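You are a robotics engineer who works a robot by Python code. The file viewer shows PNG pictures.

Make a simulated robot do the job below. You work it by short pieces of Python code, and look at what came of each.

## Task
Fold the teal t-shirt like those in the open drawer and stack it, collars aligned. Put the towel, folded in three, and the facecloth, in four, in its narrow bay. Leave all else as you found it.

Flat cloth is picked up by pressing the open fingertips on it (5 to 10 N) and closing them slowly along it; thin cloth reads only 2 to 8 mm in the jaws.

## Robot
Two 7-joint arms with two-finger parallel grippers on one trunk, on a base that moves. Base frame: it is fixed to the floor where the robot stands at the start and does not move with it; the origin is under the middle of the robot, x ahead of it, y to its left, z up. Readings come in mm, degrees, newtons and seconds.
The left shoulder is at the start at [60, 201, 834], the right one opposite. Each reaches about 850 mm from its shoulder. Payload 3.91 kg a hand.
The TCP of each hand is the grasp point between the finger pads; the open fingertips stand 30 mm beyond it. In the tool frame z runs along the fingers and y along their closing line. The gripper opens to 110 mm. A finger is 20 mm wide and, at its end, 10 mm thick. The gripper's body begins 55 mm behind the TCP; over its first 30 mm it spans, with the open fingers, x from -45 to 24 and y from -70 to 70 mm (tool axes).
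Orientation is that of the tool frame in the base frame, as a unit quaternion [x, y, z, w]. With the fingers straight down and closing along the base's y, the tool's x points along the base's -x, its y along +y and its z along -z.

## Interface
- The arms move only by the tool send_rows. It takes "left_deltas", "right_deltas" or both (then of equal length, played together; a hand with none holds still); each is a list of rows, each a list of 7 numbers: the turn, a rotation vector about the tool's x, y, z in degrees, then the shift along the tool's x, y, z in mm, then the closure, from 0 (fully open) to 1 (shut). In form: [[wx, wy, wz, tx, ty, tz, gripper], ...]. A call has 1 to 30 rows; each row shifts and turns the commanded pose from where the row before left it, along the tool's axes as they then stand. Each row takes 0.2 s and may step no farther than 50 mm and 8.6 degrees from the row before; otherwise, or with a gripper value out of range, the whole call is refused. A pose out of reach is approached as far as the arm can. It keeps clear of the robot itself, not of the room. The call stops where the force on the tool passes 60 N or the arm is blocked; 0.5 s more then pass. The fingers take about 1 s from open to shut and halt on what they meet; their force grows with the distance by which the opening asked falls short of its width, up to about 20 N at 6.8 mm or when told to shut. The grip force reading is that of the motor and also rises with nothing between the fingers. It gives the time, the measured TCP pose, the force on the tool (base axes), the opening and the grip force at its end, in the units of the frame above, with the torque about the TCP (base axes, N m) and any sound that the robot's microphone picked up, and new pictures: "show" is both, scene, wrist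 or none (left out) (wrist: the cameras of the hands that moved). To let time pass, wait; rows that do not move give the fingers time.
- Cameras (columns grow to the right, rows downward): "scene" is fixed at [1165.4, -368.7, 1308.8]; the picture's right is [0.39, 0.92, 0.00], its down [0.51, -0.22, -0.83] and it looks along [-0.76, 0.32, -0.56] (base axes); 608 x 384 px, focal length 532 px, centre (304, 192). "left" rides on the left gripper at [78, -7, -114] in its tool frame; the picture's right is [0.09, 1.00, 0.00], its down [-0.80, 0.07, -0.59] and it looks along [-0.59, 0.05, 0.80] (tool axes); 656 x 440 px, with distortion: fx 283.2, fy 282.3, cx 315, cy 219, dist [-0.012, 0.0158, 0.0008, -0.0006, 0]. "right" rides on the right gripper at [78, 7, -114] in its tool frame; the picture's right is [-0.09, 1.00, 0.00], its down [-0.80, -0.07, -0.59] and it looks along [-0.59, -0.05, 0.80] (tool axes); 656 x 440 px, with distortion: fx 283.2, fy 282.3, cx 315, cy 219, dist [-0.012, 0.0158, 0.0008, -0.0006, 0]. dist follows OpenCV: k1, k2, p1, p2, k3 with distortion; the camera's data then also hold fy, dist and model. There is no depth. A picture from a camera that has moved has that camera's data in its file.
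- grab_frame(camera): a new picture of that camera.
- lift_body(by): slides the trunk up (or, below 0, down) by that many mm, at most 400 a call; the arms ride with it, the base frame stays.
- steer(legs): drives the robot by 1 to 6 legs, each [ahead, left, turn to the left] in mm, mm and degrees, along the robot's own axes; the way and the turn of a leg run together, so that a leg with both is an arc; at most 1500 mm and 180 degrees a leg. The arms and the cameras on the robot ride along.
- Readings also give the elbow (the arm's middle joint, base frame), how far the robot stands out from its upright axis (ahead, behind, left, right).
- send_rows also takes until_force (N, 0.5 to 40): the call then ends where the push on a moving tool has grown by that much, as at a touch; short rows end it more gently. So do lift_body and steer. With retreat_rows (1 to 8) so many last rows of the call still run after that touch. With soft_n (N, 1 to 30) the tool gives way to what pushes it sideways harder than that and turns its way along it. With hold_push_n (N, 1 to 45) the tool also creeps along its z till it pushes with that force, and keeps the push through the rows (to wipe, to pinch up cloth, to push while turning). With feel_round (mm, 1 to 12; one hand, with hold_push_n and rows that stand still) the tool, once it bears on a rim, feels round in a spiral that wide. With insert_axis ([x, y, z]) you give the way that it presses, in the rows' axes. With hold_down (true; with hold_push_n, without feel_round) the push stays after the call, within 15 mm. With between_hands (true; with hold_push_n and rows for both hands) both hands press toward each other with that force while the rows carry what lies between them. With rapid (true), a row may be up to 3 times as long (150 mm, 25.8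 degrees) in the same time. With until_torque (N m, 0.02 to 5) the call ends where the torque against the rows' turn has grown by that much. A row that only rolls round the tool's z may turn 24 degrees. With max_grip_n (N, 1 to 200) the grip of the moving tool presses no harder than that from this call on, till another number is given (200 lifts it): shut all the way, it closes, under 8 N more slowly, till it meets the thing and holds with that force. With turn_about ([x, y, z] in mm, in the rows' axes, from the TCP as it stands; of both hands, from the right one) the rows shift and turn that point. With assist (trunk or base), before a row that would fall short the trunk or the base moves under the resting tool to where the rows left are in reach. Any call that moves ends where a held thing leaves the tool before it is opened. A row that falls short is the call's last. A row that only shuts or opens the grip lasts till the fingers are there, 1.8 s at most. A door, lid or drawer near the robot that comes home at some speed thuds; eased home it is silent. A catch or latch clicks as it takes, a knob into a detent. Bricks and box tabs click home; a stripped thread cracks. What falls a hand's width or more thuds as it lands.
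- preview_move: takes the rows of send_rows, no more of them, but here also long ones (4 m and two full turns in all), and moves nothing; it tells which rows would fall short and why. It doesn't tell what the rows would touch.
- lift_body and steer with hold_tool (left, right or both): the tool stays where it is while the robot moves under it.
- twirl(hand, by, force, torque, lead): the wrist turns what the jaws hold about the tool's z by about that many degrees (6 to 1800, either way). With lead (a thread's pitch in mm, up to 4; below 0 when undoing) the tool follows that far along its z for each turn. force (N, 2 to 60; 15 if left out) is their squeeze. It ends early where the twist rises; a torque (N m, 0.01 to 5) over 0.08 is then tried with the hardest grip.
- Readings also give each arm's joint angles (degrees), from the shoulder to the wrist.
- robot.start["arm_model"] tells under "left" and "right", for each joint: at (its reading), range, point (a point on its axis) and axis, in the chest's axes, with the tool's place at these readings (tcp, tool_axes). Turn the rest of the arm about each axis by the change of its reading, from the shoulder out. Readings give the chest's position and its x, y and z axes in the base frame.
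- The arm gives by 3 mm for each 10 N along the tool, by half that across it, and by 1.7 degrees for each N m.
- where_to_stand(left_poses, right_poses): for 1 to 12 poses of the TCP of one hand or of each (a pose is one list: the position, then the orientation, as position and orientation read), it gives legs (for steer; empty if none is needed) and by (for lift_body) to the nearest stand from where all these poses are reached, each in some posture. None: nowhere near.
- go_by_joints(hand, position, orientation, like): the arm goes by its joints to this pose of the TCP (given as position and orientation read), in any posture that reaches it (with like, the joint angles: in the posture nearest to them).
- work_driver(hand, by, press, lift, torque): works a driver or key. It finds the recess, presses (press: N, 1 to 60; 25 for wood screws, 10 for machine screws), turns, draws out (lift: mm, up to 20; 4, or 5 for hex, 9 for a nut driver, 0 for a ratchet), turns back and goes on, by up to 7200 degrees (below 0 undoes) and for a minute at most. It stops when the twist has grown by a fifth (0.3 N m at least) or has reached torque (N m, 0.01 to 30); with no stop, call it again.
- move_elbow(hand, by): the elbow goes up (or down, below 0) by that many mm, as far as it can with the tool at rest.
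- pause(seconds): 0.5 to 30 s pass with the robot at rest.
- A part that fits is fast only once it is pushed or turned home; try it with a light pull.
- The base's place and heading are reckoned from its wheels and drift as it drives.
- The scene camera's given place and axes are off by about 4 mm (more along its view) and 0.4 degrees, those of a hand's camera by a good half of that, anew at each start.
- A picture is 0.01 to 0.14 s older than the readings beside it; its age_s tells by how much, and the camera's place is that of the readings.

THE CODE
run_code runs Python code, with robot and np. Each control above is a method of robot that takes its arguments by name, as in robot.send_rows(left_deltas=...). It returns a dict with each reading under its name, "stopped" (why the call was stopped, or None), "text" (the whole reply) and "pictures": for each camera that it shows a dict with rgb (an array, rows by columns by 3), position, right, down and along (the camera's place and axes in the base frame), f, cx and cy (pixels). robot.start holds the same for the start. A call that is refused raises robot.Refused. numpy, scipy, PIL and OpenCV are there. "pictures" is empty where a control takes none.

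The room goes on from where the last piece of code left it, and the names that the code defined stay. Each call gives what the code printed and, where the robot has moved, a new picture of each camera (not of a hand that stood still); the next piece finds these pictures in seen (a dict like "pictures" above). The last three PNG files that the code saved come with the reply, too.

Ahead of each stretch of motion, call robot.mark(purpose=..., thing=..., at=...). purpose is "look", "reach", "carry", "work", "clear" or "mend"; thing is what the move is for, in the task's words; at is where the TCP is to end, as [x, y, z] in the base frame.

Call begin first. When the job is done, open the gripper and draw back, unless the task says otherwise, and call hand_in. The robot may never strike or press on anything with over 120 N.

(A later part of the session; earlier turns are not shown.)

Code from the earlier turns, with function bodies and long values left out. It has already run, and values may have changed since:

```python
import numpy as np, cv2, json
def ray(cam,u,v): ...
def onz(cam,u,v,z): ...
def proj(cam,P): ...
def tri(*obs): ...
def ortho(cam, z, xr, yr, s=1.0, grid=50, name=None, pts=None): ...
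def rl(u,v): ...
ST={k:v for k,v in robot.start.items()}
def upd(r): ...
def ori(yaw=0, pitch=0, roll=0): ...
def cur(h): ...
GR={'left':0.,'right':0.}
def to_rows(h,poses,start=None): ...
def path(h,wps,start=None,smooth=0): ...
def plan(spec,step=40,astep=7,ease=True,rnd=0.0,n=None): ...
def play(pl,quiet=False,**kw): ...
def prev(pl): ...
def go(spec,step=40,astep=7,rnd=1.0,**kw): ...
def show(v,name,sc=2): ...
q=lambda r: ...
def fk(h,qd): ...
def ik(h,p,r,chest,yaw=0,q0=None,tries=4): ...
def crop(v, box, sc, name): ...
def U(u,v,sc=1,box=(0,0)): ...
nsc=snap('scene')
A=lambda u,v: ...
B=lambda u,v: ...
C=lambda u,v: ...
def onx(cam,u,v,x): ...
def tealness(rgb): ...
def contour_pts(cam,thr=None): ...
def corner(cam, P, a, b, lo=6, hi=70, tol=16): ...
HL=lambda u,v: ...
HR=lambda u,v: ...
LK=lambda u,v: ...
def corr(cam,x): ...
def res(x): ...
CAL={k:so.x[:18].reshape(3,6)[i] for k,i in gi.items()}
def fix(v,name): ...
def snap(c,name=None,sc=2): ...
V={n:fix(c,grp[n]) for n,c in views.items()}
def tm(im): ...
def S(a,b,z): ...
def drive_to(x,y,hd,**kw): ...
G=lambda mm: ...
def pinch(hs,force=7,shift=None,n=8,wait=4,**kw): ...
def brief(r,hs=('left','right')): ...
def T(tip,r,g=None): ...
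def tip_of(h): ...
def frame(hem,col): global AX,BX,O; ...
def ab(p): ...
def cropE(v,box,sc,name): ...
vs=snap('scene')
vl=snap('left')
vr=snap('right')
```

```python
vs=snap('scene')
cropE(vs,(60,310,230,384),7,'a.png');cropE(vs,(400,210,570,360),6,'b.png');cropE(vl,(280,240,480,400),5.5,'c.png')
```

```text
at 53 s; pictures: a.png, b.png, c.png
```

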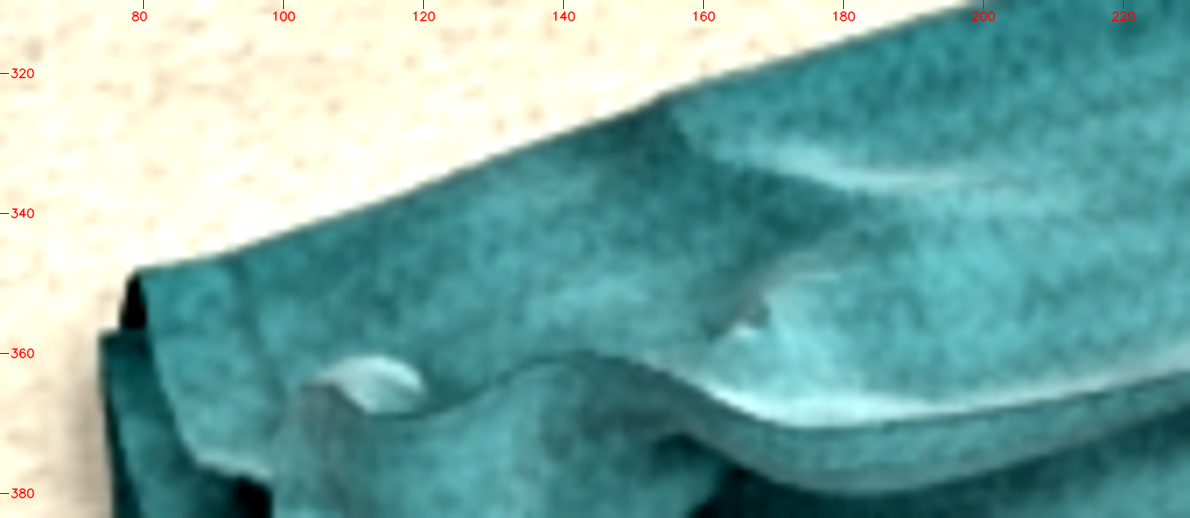

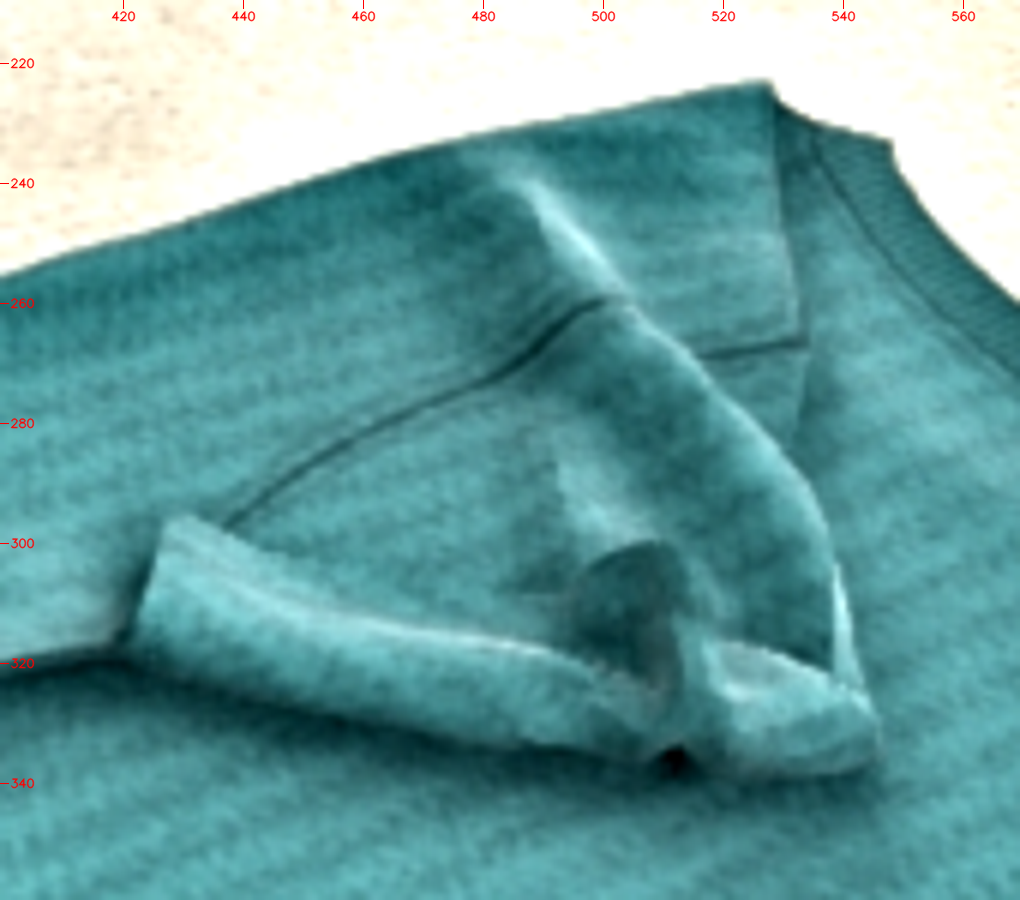

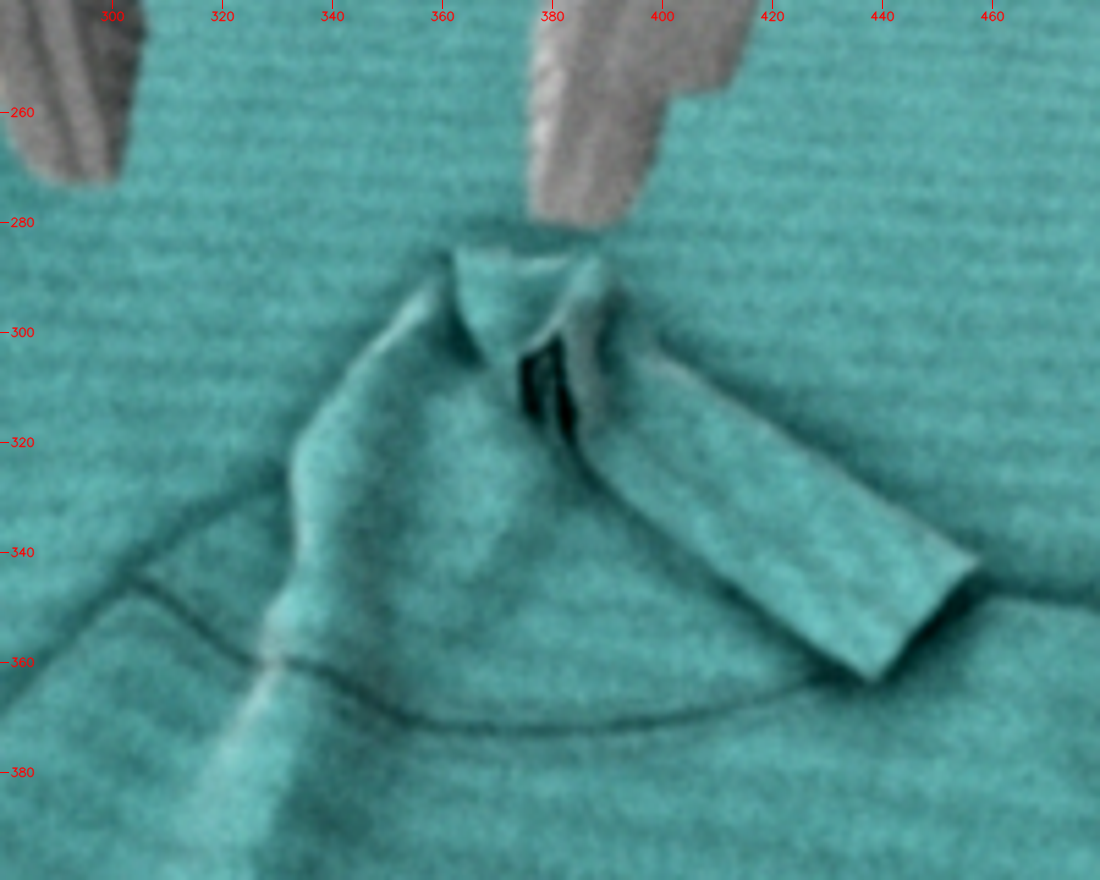

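```python
def Sx(u,v,sc,box): return ((u+.5)/sc-.5+box[0],(v+.5)/sc-.5+box[1])
sa=lambda u,v:(vs,*Sx(u,v,7,(60,310)));sb=lambda u,v:(vs,*Sx(u,v,6,(400,210)))
lc=lambda u,v:(vl,*U(u,v,5.5,(280,240)));rc=lambda u,v:(vr,*U(u,v,5,(230,280)))
print('low corner',tri(sb(170,515),lc(877,682)))
print('seam end',tri(sb(807,342),lc(125,578)))
print('ridge seam',tri(sb(610,297),lc(275,662)))
print('tip fold',tri(sb(878,720),lc(455,252)))
print('cuff pleat top',tri(sb(680,620),lc(522,355)))
print('hem corner',tri(sa(425,392),rc(668,295)),tri(sa(370,357),rc(712,346)))
print('hem fold top',tri(sa(135,270),rc(905,520)),'bottom',tri(sa(100,335),rc(927,520)))
print('edge wave',tri(sa(570,352),rc(540,315)))
print('Zpleat',tri(sa(760,330),rc(456,298)))
```

```text
low corner (array([777.9, -23.9, 815.2]), [0.7, 0.7])
seam end (array([785.5, 146.7, 811.2]), [0.5, 0.5])
ridge seam (array([764.9, 107.5, 821.5]), [2.7, 2.7])
tip fold (array([880.9,  73.3, 815.8]), [0.4, 0.4])
cuff pleat top (array([847.7,  54.1, 819.4]), [1.4, 1.4])
hem corner (array([ 745.6, -396.9,  824.1]), [1.2, 1.2]) (array([ 733.9, -404.7,  822.4]), [0.6, 0.6])
hem fold top (array([ 696.5, -438.8,  817. ]), [0.1, 0.1]) bottom (array([ 698.7, -446.2,  807.1]), [0.2, 0.2])
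edge wave (array([ 744.7, -371.2,  822.1]), [5.2, 5.2])
Zpleat (array([ 751. , -347.4,  820.9]), [0.6, 0.6])
at 53 s; pictures: none, as the robot has not moved
```

```python
robot.mark(purpose='mend',thing='teal t-shirt',at=[812,-418,844])
r=go({'right':[T((708,-402,850),ori(-5),G(18)),T((712,-403,815.5),ori(-5),G(18))]},step=35,rnd=.7)
if abs(r['right_force'][2])<.7:
    r=go({'right':[T((735,-405,814),ori(-5)),T((812,-418,813),ori(-5)),T((840,-415,900),ori(0))]},step=16,rnd=.7)
vr=snap('right','a.png');vs=snap('scene')
cropE(vs,(60,310,230,384),7,'b.png')
```

```text
t 55.6 stopped: None
  right [712.2, -401.6, 844.8] F [0.0, 0.1, -0.1] M [0.01, 0.01, 0.01] gap 18.5 gf 0.0 J [6, 52, -2, 96, -34, 34, 24]
t 58.8 stopped: None
  right [839.6, -415.9, 930.6] F [-0.2, 0.1, -0.2] M [0.0, -0.03, 0.0] gap 18.5 gf 0.1 J [6, 58, 5, 63, -28, 62, 8]
at 59 s; pictures: scene, right, a.png, b.png
```

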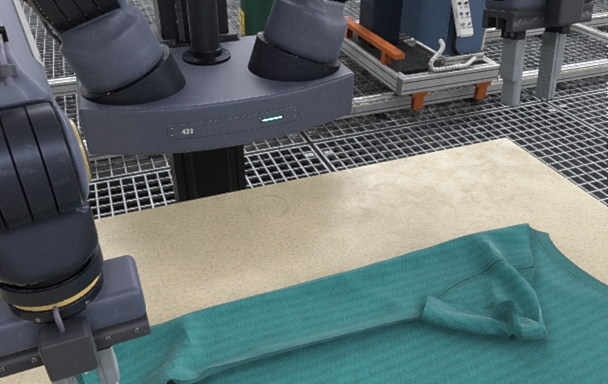

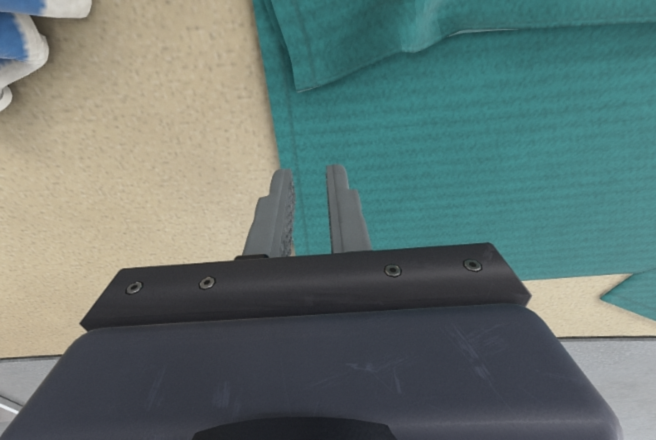

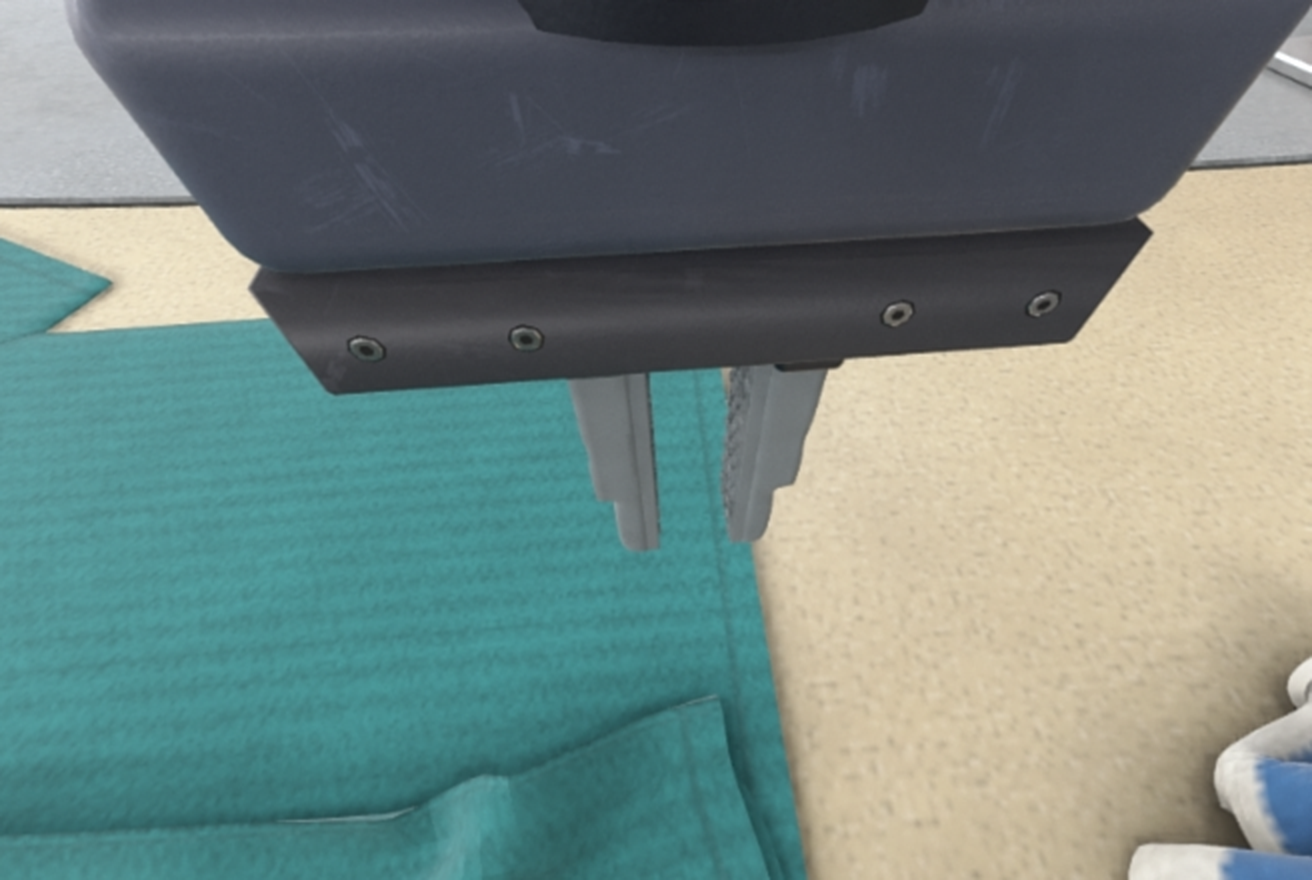

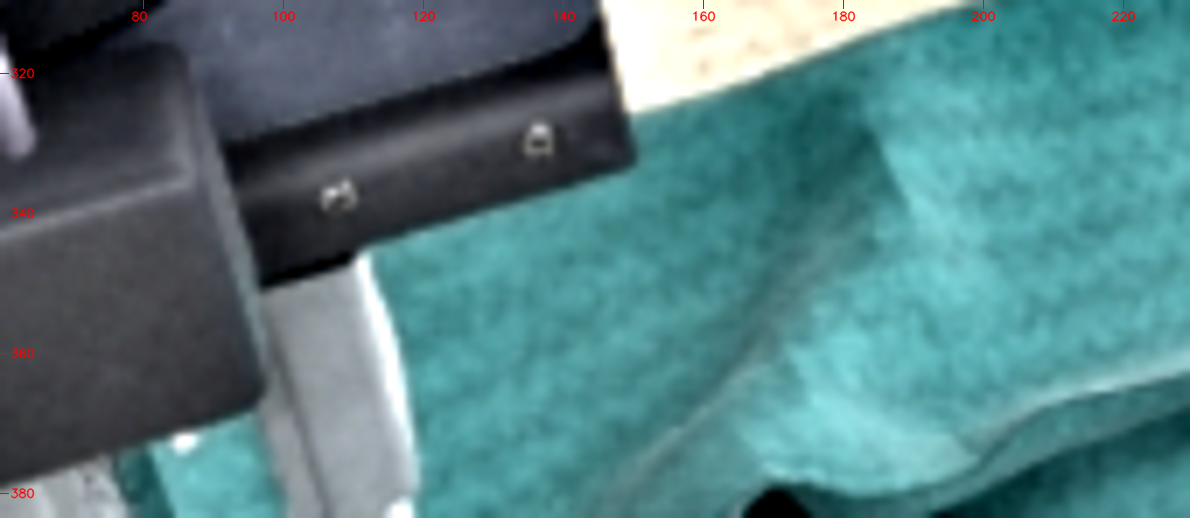

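```python
robot.mark(purpose='reach',thing='teal t-shirt',at=[1153,72,900])
r=drive_to(468,-152,-1.5)
pl=plan({'left':[T((1150,72,875),ori(-75.5),G(28))],'right':[T((1040,-436,875),ori(90),G(28))]},step=35,astep=8)
pr=prev(pl)
if 'every row' in pr['text']:
    r=play(pl)
    vl=snap('left');vr=snap('right')
    ortho(vl,802,(1000,1230),(-80,200),s=3,grid=20,name='a.png',pts=[tip_of('left')])
    ortho(vr,802,(930,1130),(-520,-260),s=3,grid=20,name='b.png',pts=[tip_of('right')]);
```

```text
base [469.2, -154.1, -1.8] None
every row is in reach
t 64.1 stopped: None
  left [1149.5, 71.5, 904.8] F [0.0, 0.0, 0.1] M [0.01, 0.0, 0.0] gap 28.1 gf 0.1 J [16, 74, 38, 39, -58, 77, -61]
  right [1039.5, -436.4, 906.0] F [0.0, 0.1, -0.2] M [0.01, 0.01, 0.0] gap 28.5 gf 0.0 J [18, 55, 19, 74, -43, 58, -73]
at 64 s; pictures: scene, right, left, a.png, b.png
```

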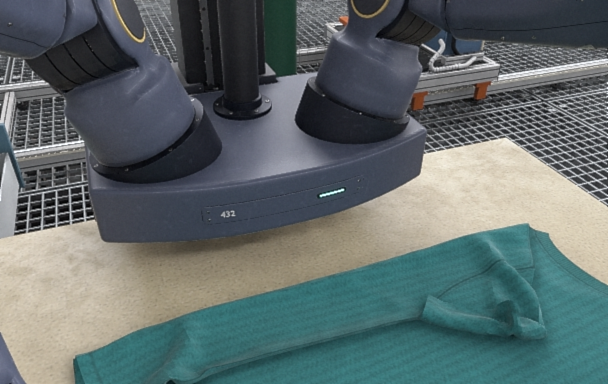

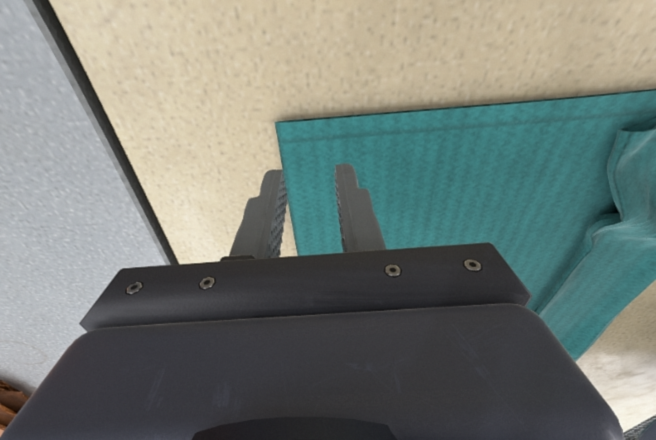

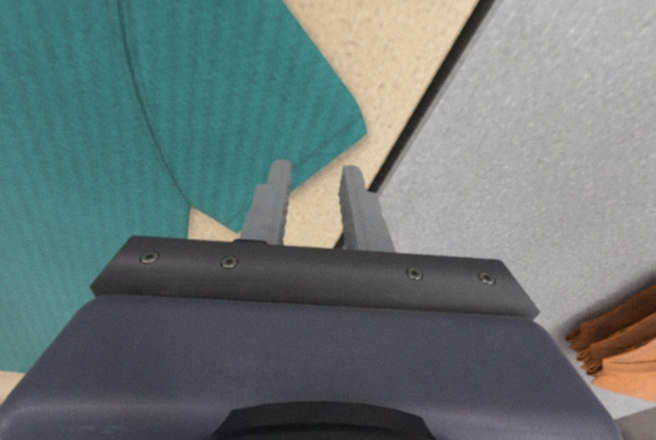

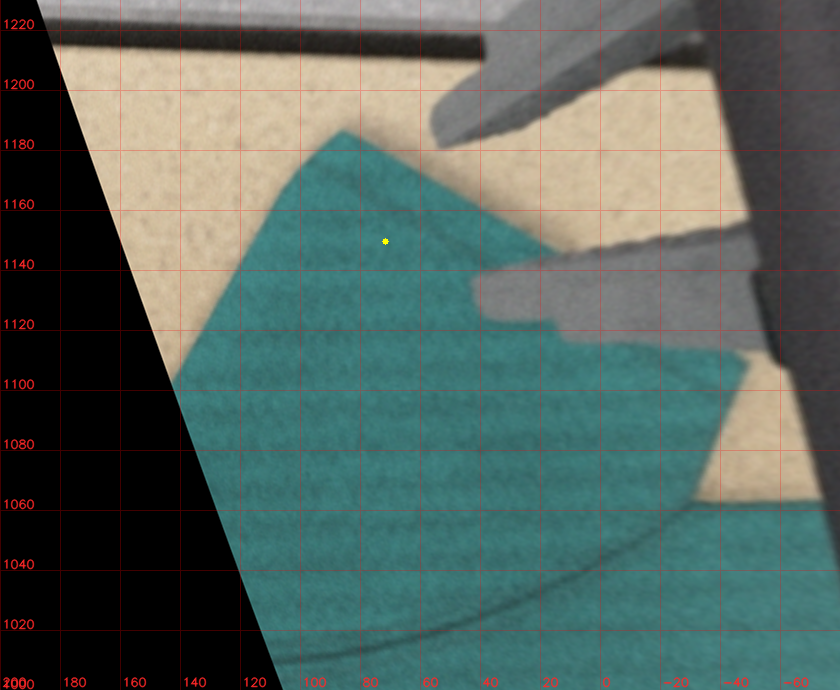

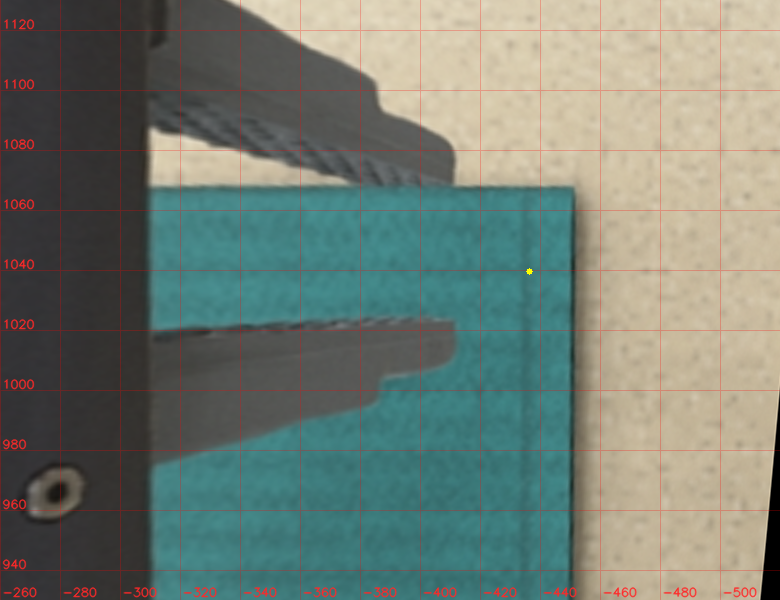

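```python
def pinch(hs,force=7,shift=None,n=6,wait=4,**kw):
    rows={}
    for h in hs:
        p,r=cur(h);g0=GR[h];sh_=r.inv().apply(np.array((shift or {}).get(h,[0,0,0]),float))/n
        rows[h]=[[0,0,0,0,0,0,g0]]*wait+[[0,0,0,*map(float,sh_),float(min(1,g0+(1-g0)*(i+1)/n))] for i in range(n)]+[[0,0,0,0,0,0,1.]]*3
    r=upd(robot.send_rows(**{h+'_deltas':v for h,v in rows.items()},hold_push_n=force,**kw))
    for h in hs: GR[h]=1. if r[h+'_finger_gap']<25 else GR[h]
    brief(r,hs);return r
robot.mark(purpose='reach',thing='teal t-shirt',at=[1158,78,832])
r=go({'left':[T((1158,78.5,805),ori(-75.5))],'right':[T((1047,-438,805),ori(90))]},step=22)
if 'out of reach' not in r['text']:
    r=pinch(['left','right'],shift={'left':[-11,-2.9,0],'right':[-11.5,0,0]})
    print(tip_of('left'),tip_of('right'))
snap('left','a.png',1.5);snap('right','b.png',1.5);
```

```text
t 65.8 stopped: None
  left [1158.9, 79.0, 835.3] F [0.1, -0.2, 0.1] M [0.02, 0.03, 0.01] gap 28.1 gf 0.0 J [16, 84, 36, 30, -58, 74, -65]
  right [1046.7, -437.2, 834.3] F [-0.2, 0.1, 0.1] M [0.0, -0.01, 0.01] gap 25.5 gf 0.5 J [19, 64, 18, 69, -47, 53, -73]
t 68.7 stopped: None
  left [1148.6, 76.5, 832.6] F [2.0, 0.5, 6.7] M [0.01, 0.02, 0.01] gap 2.6 gf 3.0 J [17, 82, 35, 36, -58, 72, -62]
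  right [1037.0, -437.0, 832.5] F [-0.1, 0.6, 7.8] M [-0.04, 0.03, 0.0] gap 0.0 gf 15.5 J [19, 64, 17, 72, -47, 52, -71]
[1148.62569621   76.63172312  802.60030019] [1037.08486529 -437.08486529  802.50024007]
at 69 s; pictures: scene, right, left, a.png, b.png
```

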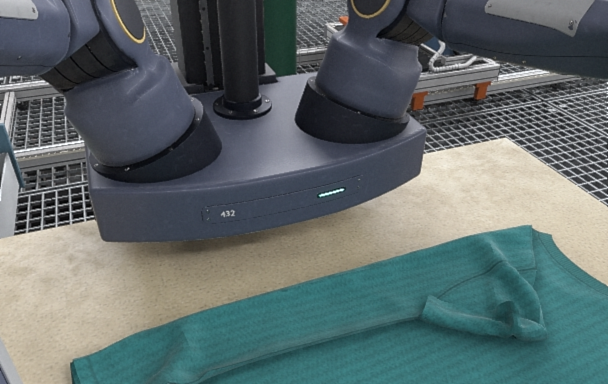

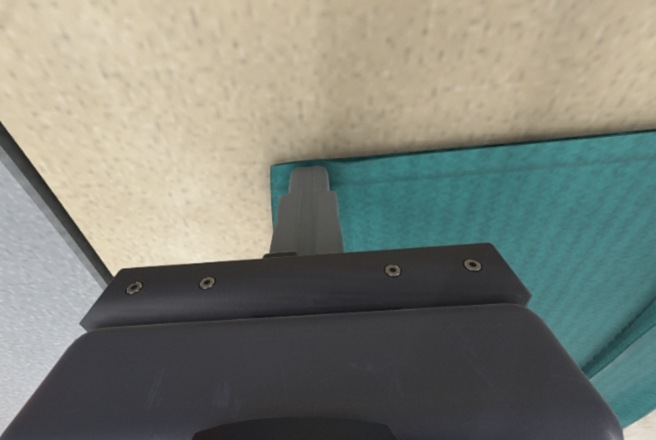

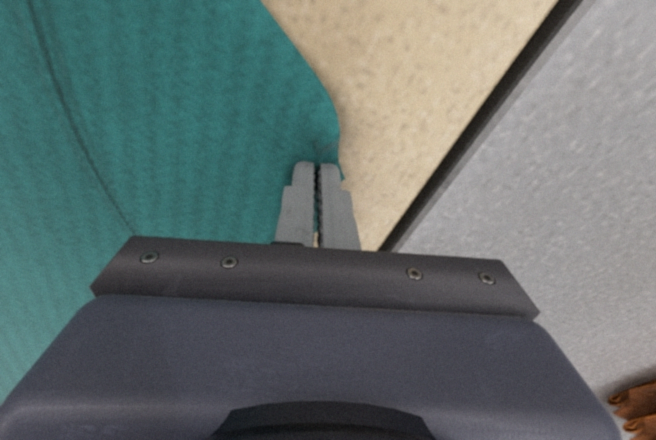

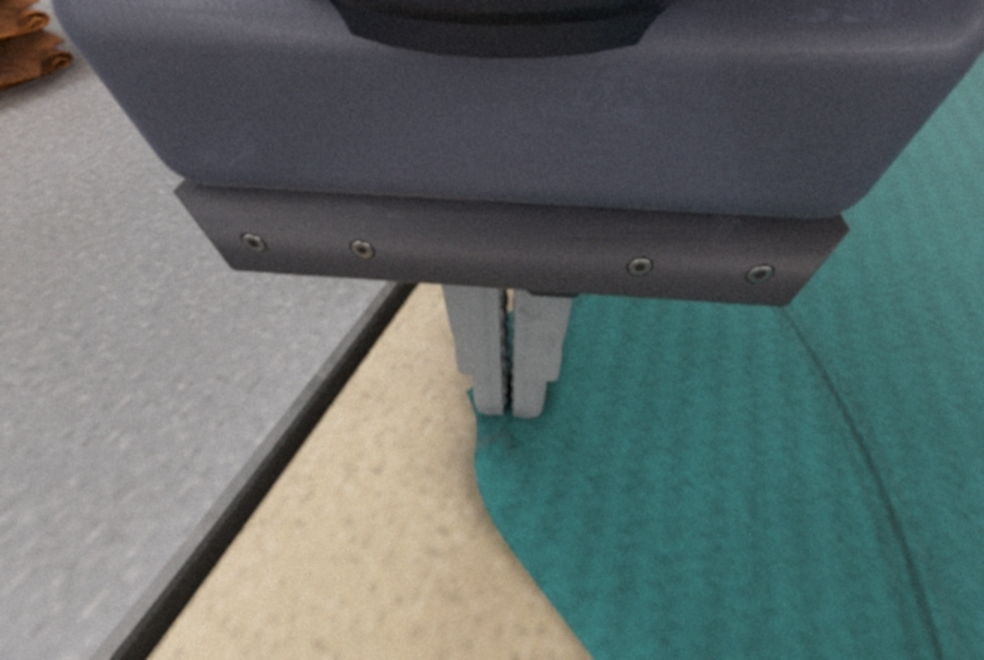

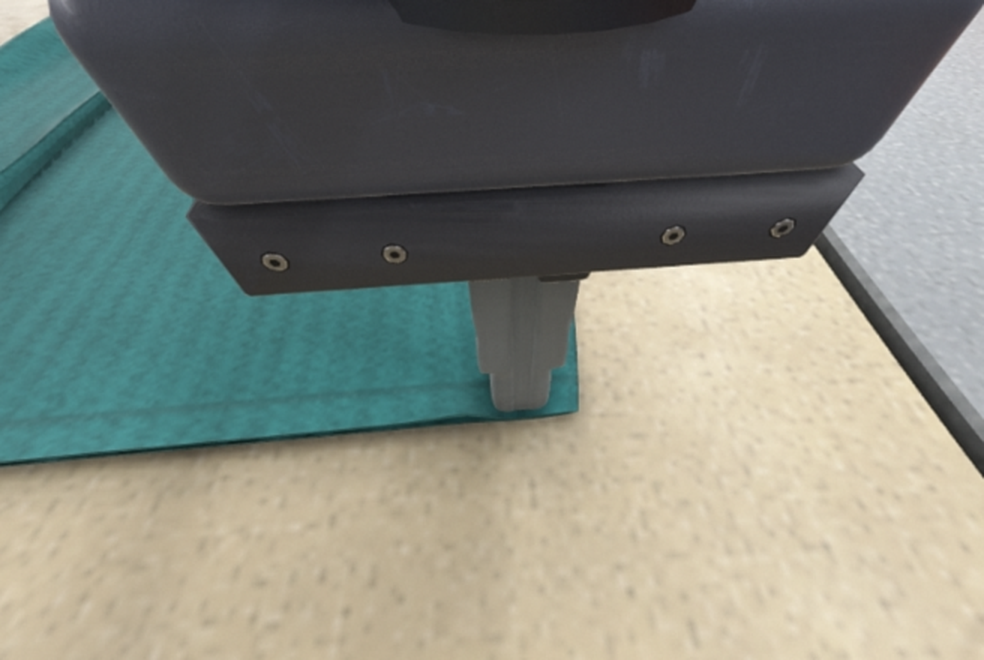

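```python
_to=to_rows
def to_rows(h,poses,start=None):
    rows=_to(h,poses,start)
    for r_ in rows: r_[6]=round(r_[6],3)
    return rows
G=lambda mm:round(1-mm/110.,3)
robot.mark(purpose='mend',thing='teal t-shirt',at=[1032,-438,845])
pl=plan({'left':[T((1145,75.5,812),ori(-75.5)),T((1138,74,822),ori(-75.5))],'right':[T((1037,-437,811),ori(90)),T((1032,-438,815),ori(90),G(44))]},step=10)
r=play(pl)
vl=snap('left','a.png',2);vr=snap('right')
ortho(vr,802,(930,1130),(-520,-260),s=3,grid=20,name='b.png',pts=[tip_of('right')]);
```

```text
t 70.5 stopped: None
  left [1137.2, 73.6, 848.2] F [0.4, 0.2, -0.3] M [-0.03, 0.05, 0.0] gap 2.2 gf 2.4 J [18, 78, 35, 42, -58, 71, -60]
  right [1030.5, -438.8, 841.5] F [0.1, 0.2, 0.0] M [-0.01, 0.02, 0.0] gap 44.4 gf 0.0 J [20, 62, 18, 74, -47, 52, -72]
at 71 s; pictures: scene, right, left, a.png, b.png
```

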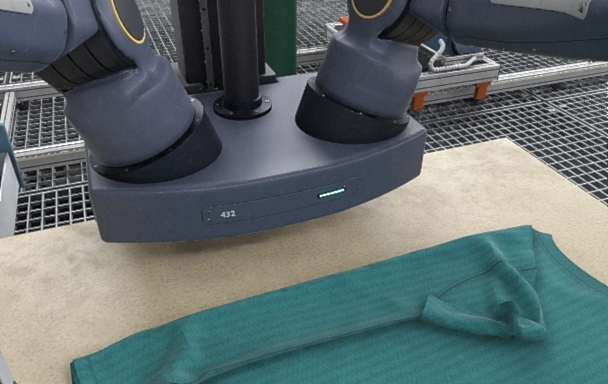

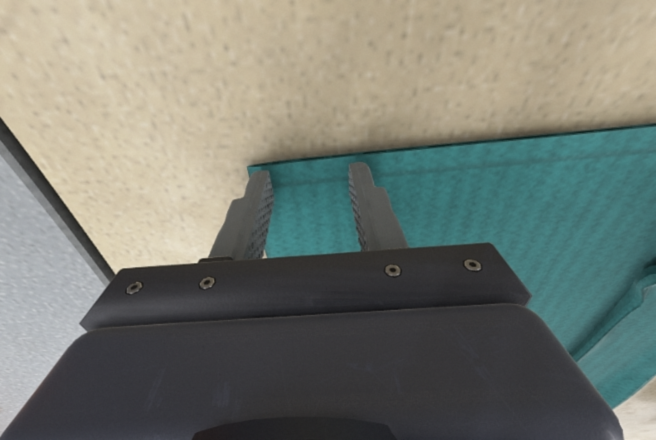

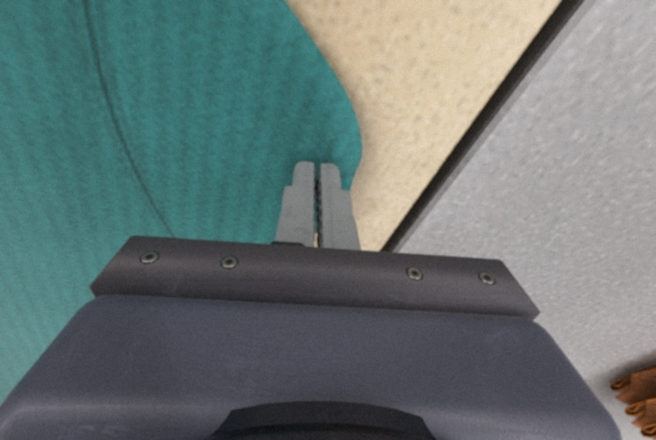

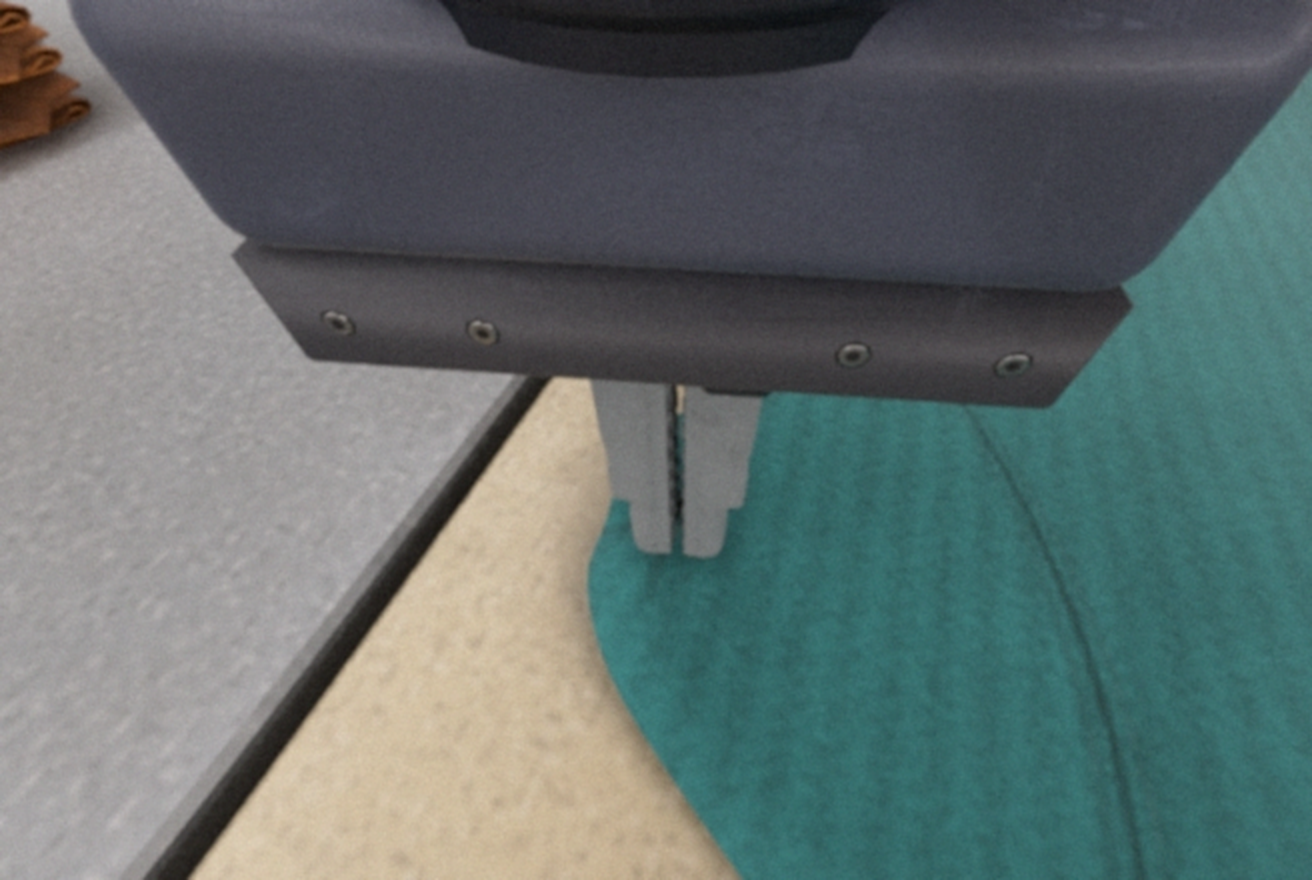

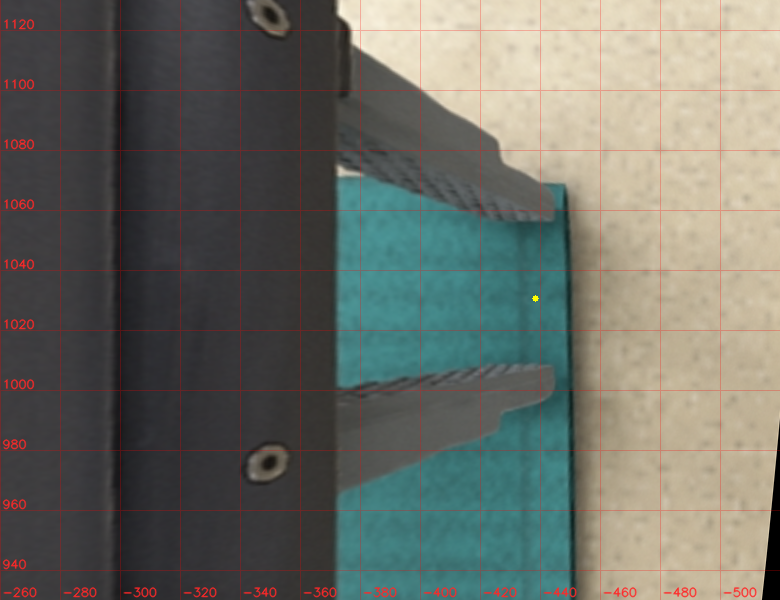

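```python
robot.mark(purpose='reach',thing='teal t-shirt',at=[1018,-437,832])
r=go({'right':[T((1037,-437,804.5),ori(90))]},step=15)
r=pinch(['right'],shift={'right':[-19,0,0]},n=8,wait=3)
print(tip_of('right'),r['left_finger_gap'])
snap('right','b.png',1.5);
```

```text
t 71.4 stopped: None
  right [1036.9, -435.9, 834.8] F [-0.1, 0.1, 0.2] M [0.0, -0.01, 0.0] gap 44.4 gf 0.0 J [19, 63, 17, 72, -47, 52, -71]
t 74.4 stopped: None
  right [1018.6, -435.4, 832.5] F [1.3, -0.1, 6.9] M [-0.02, 0.0, 0.01] gap 6.3 gf 4.7 J [19, 61, 16, 77, -48, 49, -70]
[1018.55750729 -435.44237267  802.50006002] 2.2
at 74 s; pictures: scene, right, b.png
```

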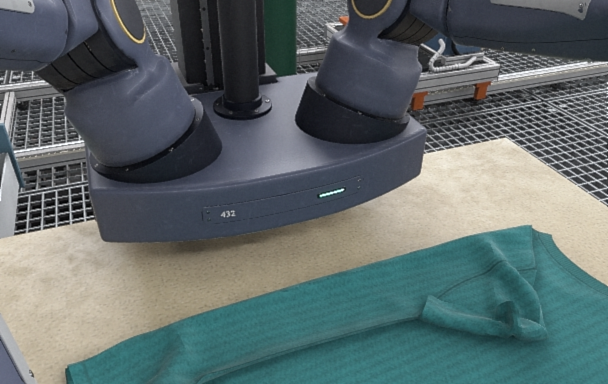

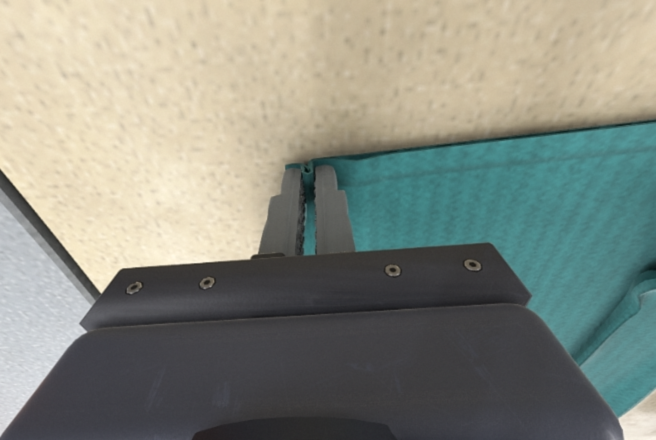

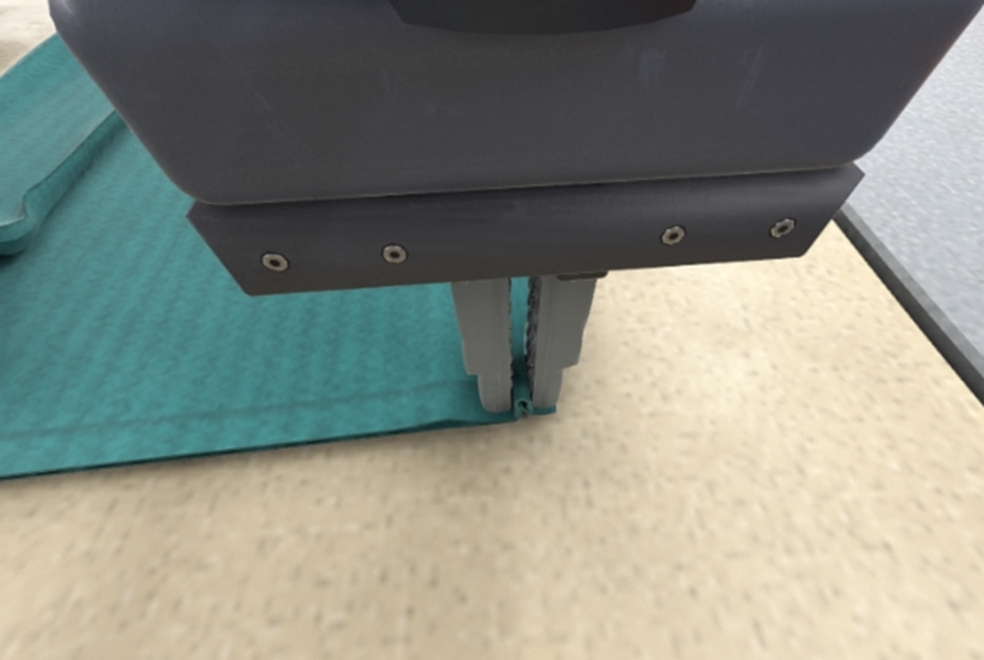

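```python
def led(v):
    a=v['rgb'].astype(float);m=(a[...,1]>200)&(a[...,1]-a[...,0]>12)&(a[...,2]>170)
    return m
def ledc(v,c,w=16):
    a=v['rgb'].astype(float);x0,y0=int(c[0])-w,int(c[1])-6;p=a[y0:y0+13,x0:x0+2*w+1,1];p=np.clip(p-170,0,None)
    yy,xx=np.indices(p.shape);return x0+(p*xx).sum()/p.sum(),y0+(p*yy).sum()/p.sum()
vs=snap('scene');n2=fix(nsc,'scene') if False else corr(nsc,CAL['scene'])
u0=ledc(V['sc'],(303,176.5));u1=ledc(n2,(303.5,58));c2=dict(n2);c2['position']=n2['position']-[0,0,290.3]
p,e=tri((V['sc'],*u0),(c2,*u1));LED=p-np.array([1.1,-.5,833.5]);print(LED,e)
def drift(v):
    ch=np.array(ST['chest position']);Ax=np.array(ST['chest axes']);P=ch+LED@Ax
    uv=proj(v,P)[0];u=ledc(v,uv);print('led px',uv.round(1),np.round(u,1));return onz(v,*u,P[2])-P
print('true minus told',drift(vs).round(1))
ortho(vs,808,(600,950),(-520,320),s=1.5,grid=50,name='c.png');
```

```text
[ 208.8   51.  -196.3] [4.7, 4.7]
led px [335.2 198.4] [327.3 193.6]
true minus told [-13.4  -4.6   0. ]
at 74 s; pictures: c.png
```

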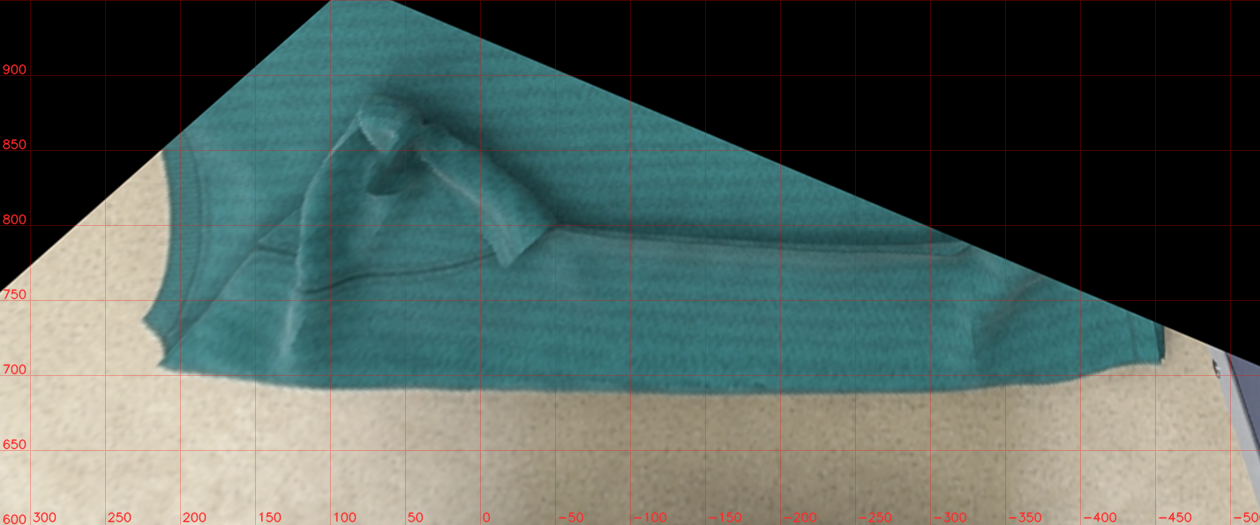

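```python
spec={'left':[T((1100,76,858),ori(-79)),T((985,80,958),ori(-88)),T((925,82,952),ori(-93)),T((805,86,842),ori(-103))],
      'right':[T((1010,-436,818),ori(90)),T((982,-437,842),ori(90)),T((966,-437,842),ori(90)),T((942,-438,824),ori(90))]}
pl=plan(spec,step=22,astep=5,rnd=1.2)
pr=prev(pl)
if 'every row' in pr['text']:
    robot.mark(purpose='work',thing='teal t-shirt',at=list(map(float,pl['left'][-1][0])))
    r=play(pl)
    vs=snap('scene');vl=snap('left');vr=snap('right')
    ortho(vl,808,(650,1100),(-400,250),s=1.6,grid=50,name='a.png')
    ortho(vr,808,(650,1100),(-520,130),s=1.6,grid=50,name='b.png');
```

```text
every row is in reach
t 79.8 stopped: None
  left [804.2, 87.6, 871.9] F [0.6, -0.3, -0.1] M [0.01, 0.04, 0.01] gap 2.2 gf 2.4 J [42, 40, 32, 130, -81, 40, -42]
  right [941.8, -438.4, 851.7] F [0.1, 0.5, 0.0] M [0.01, 0.02, 0.01] gap 5.5 gf 2.8 J [21, 50, 14, 97, -50, 41, -63]
at 80 s; pictures: scene, right, left, a.png, b.png
```

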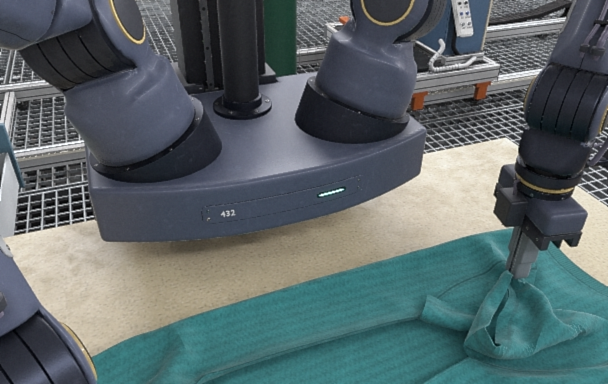

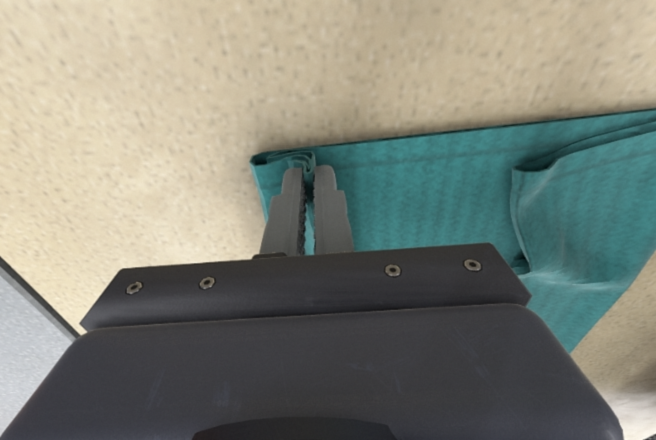

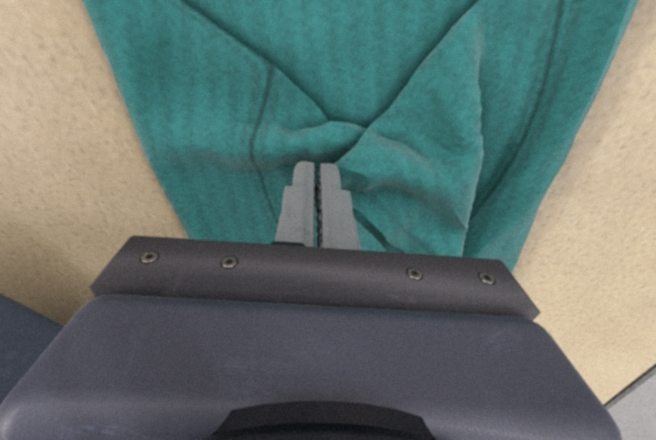

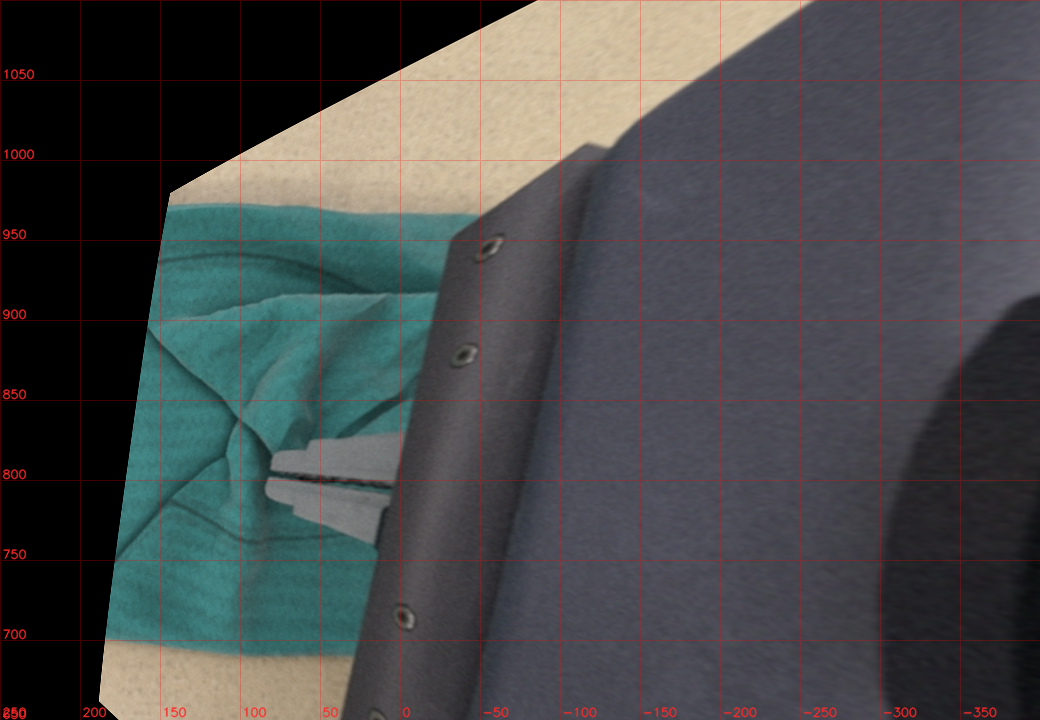

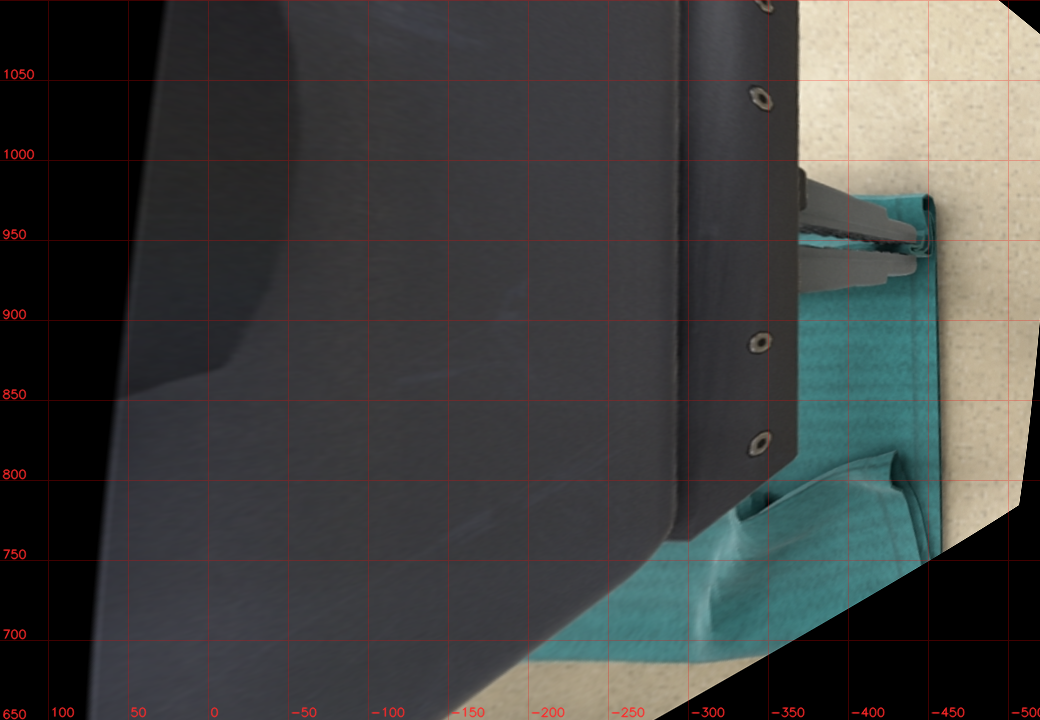

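```python
cropE(vs,(380,210,608,384),5,'a.png');cropE(vl,(130,170,560,440),2.8,'b.png');cropE(vr,(0,70,440,350),2.8,'c.png')
```

```text
at 80 s; pictures: a.png, b.png, c.png
```

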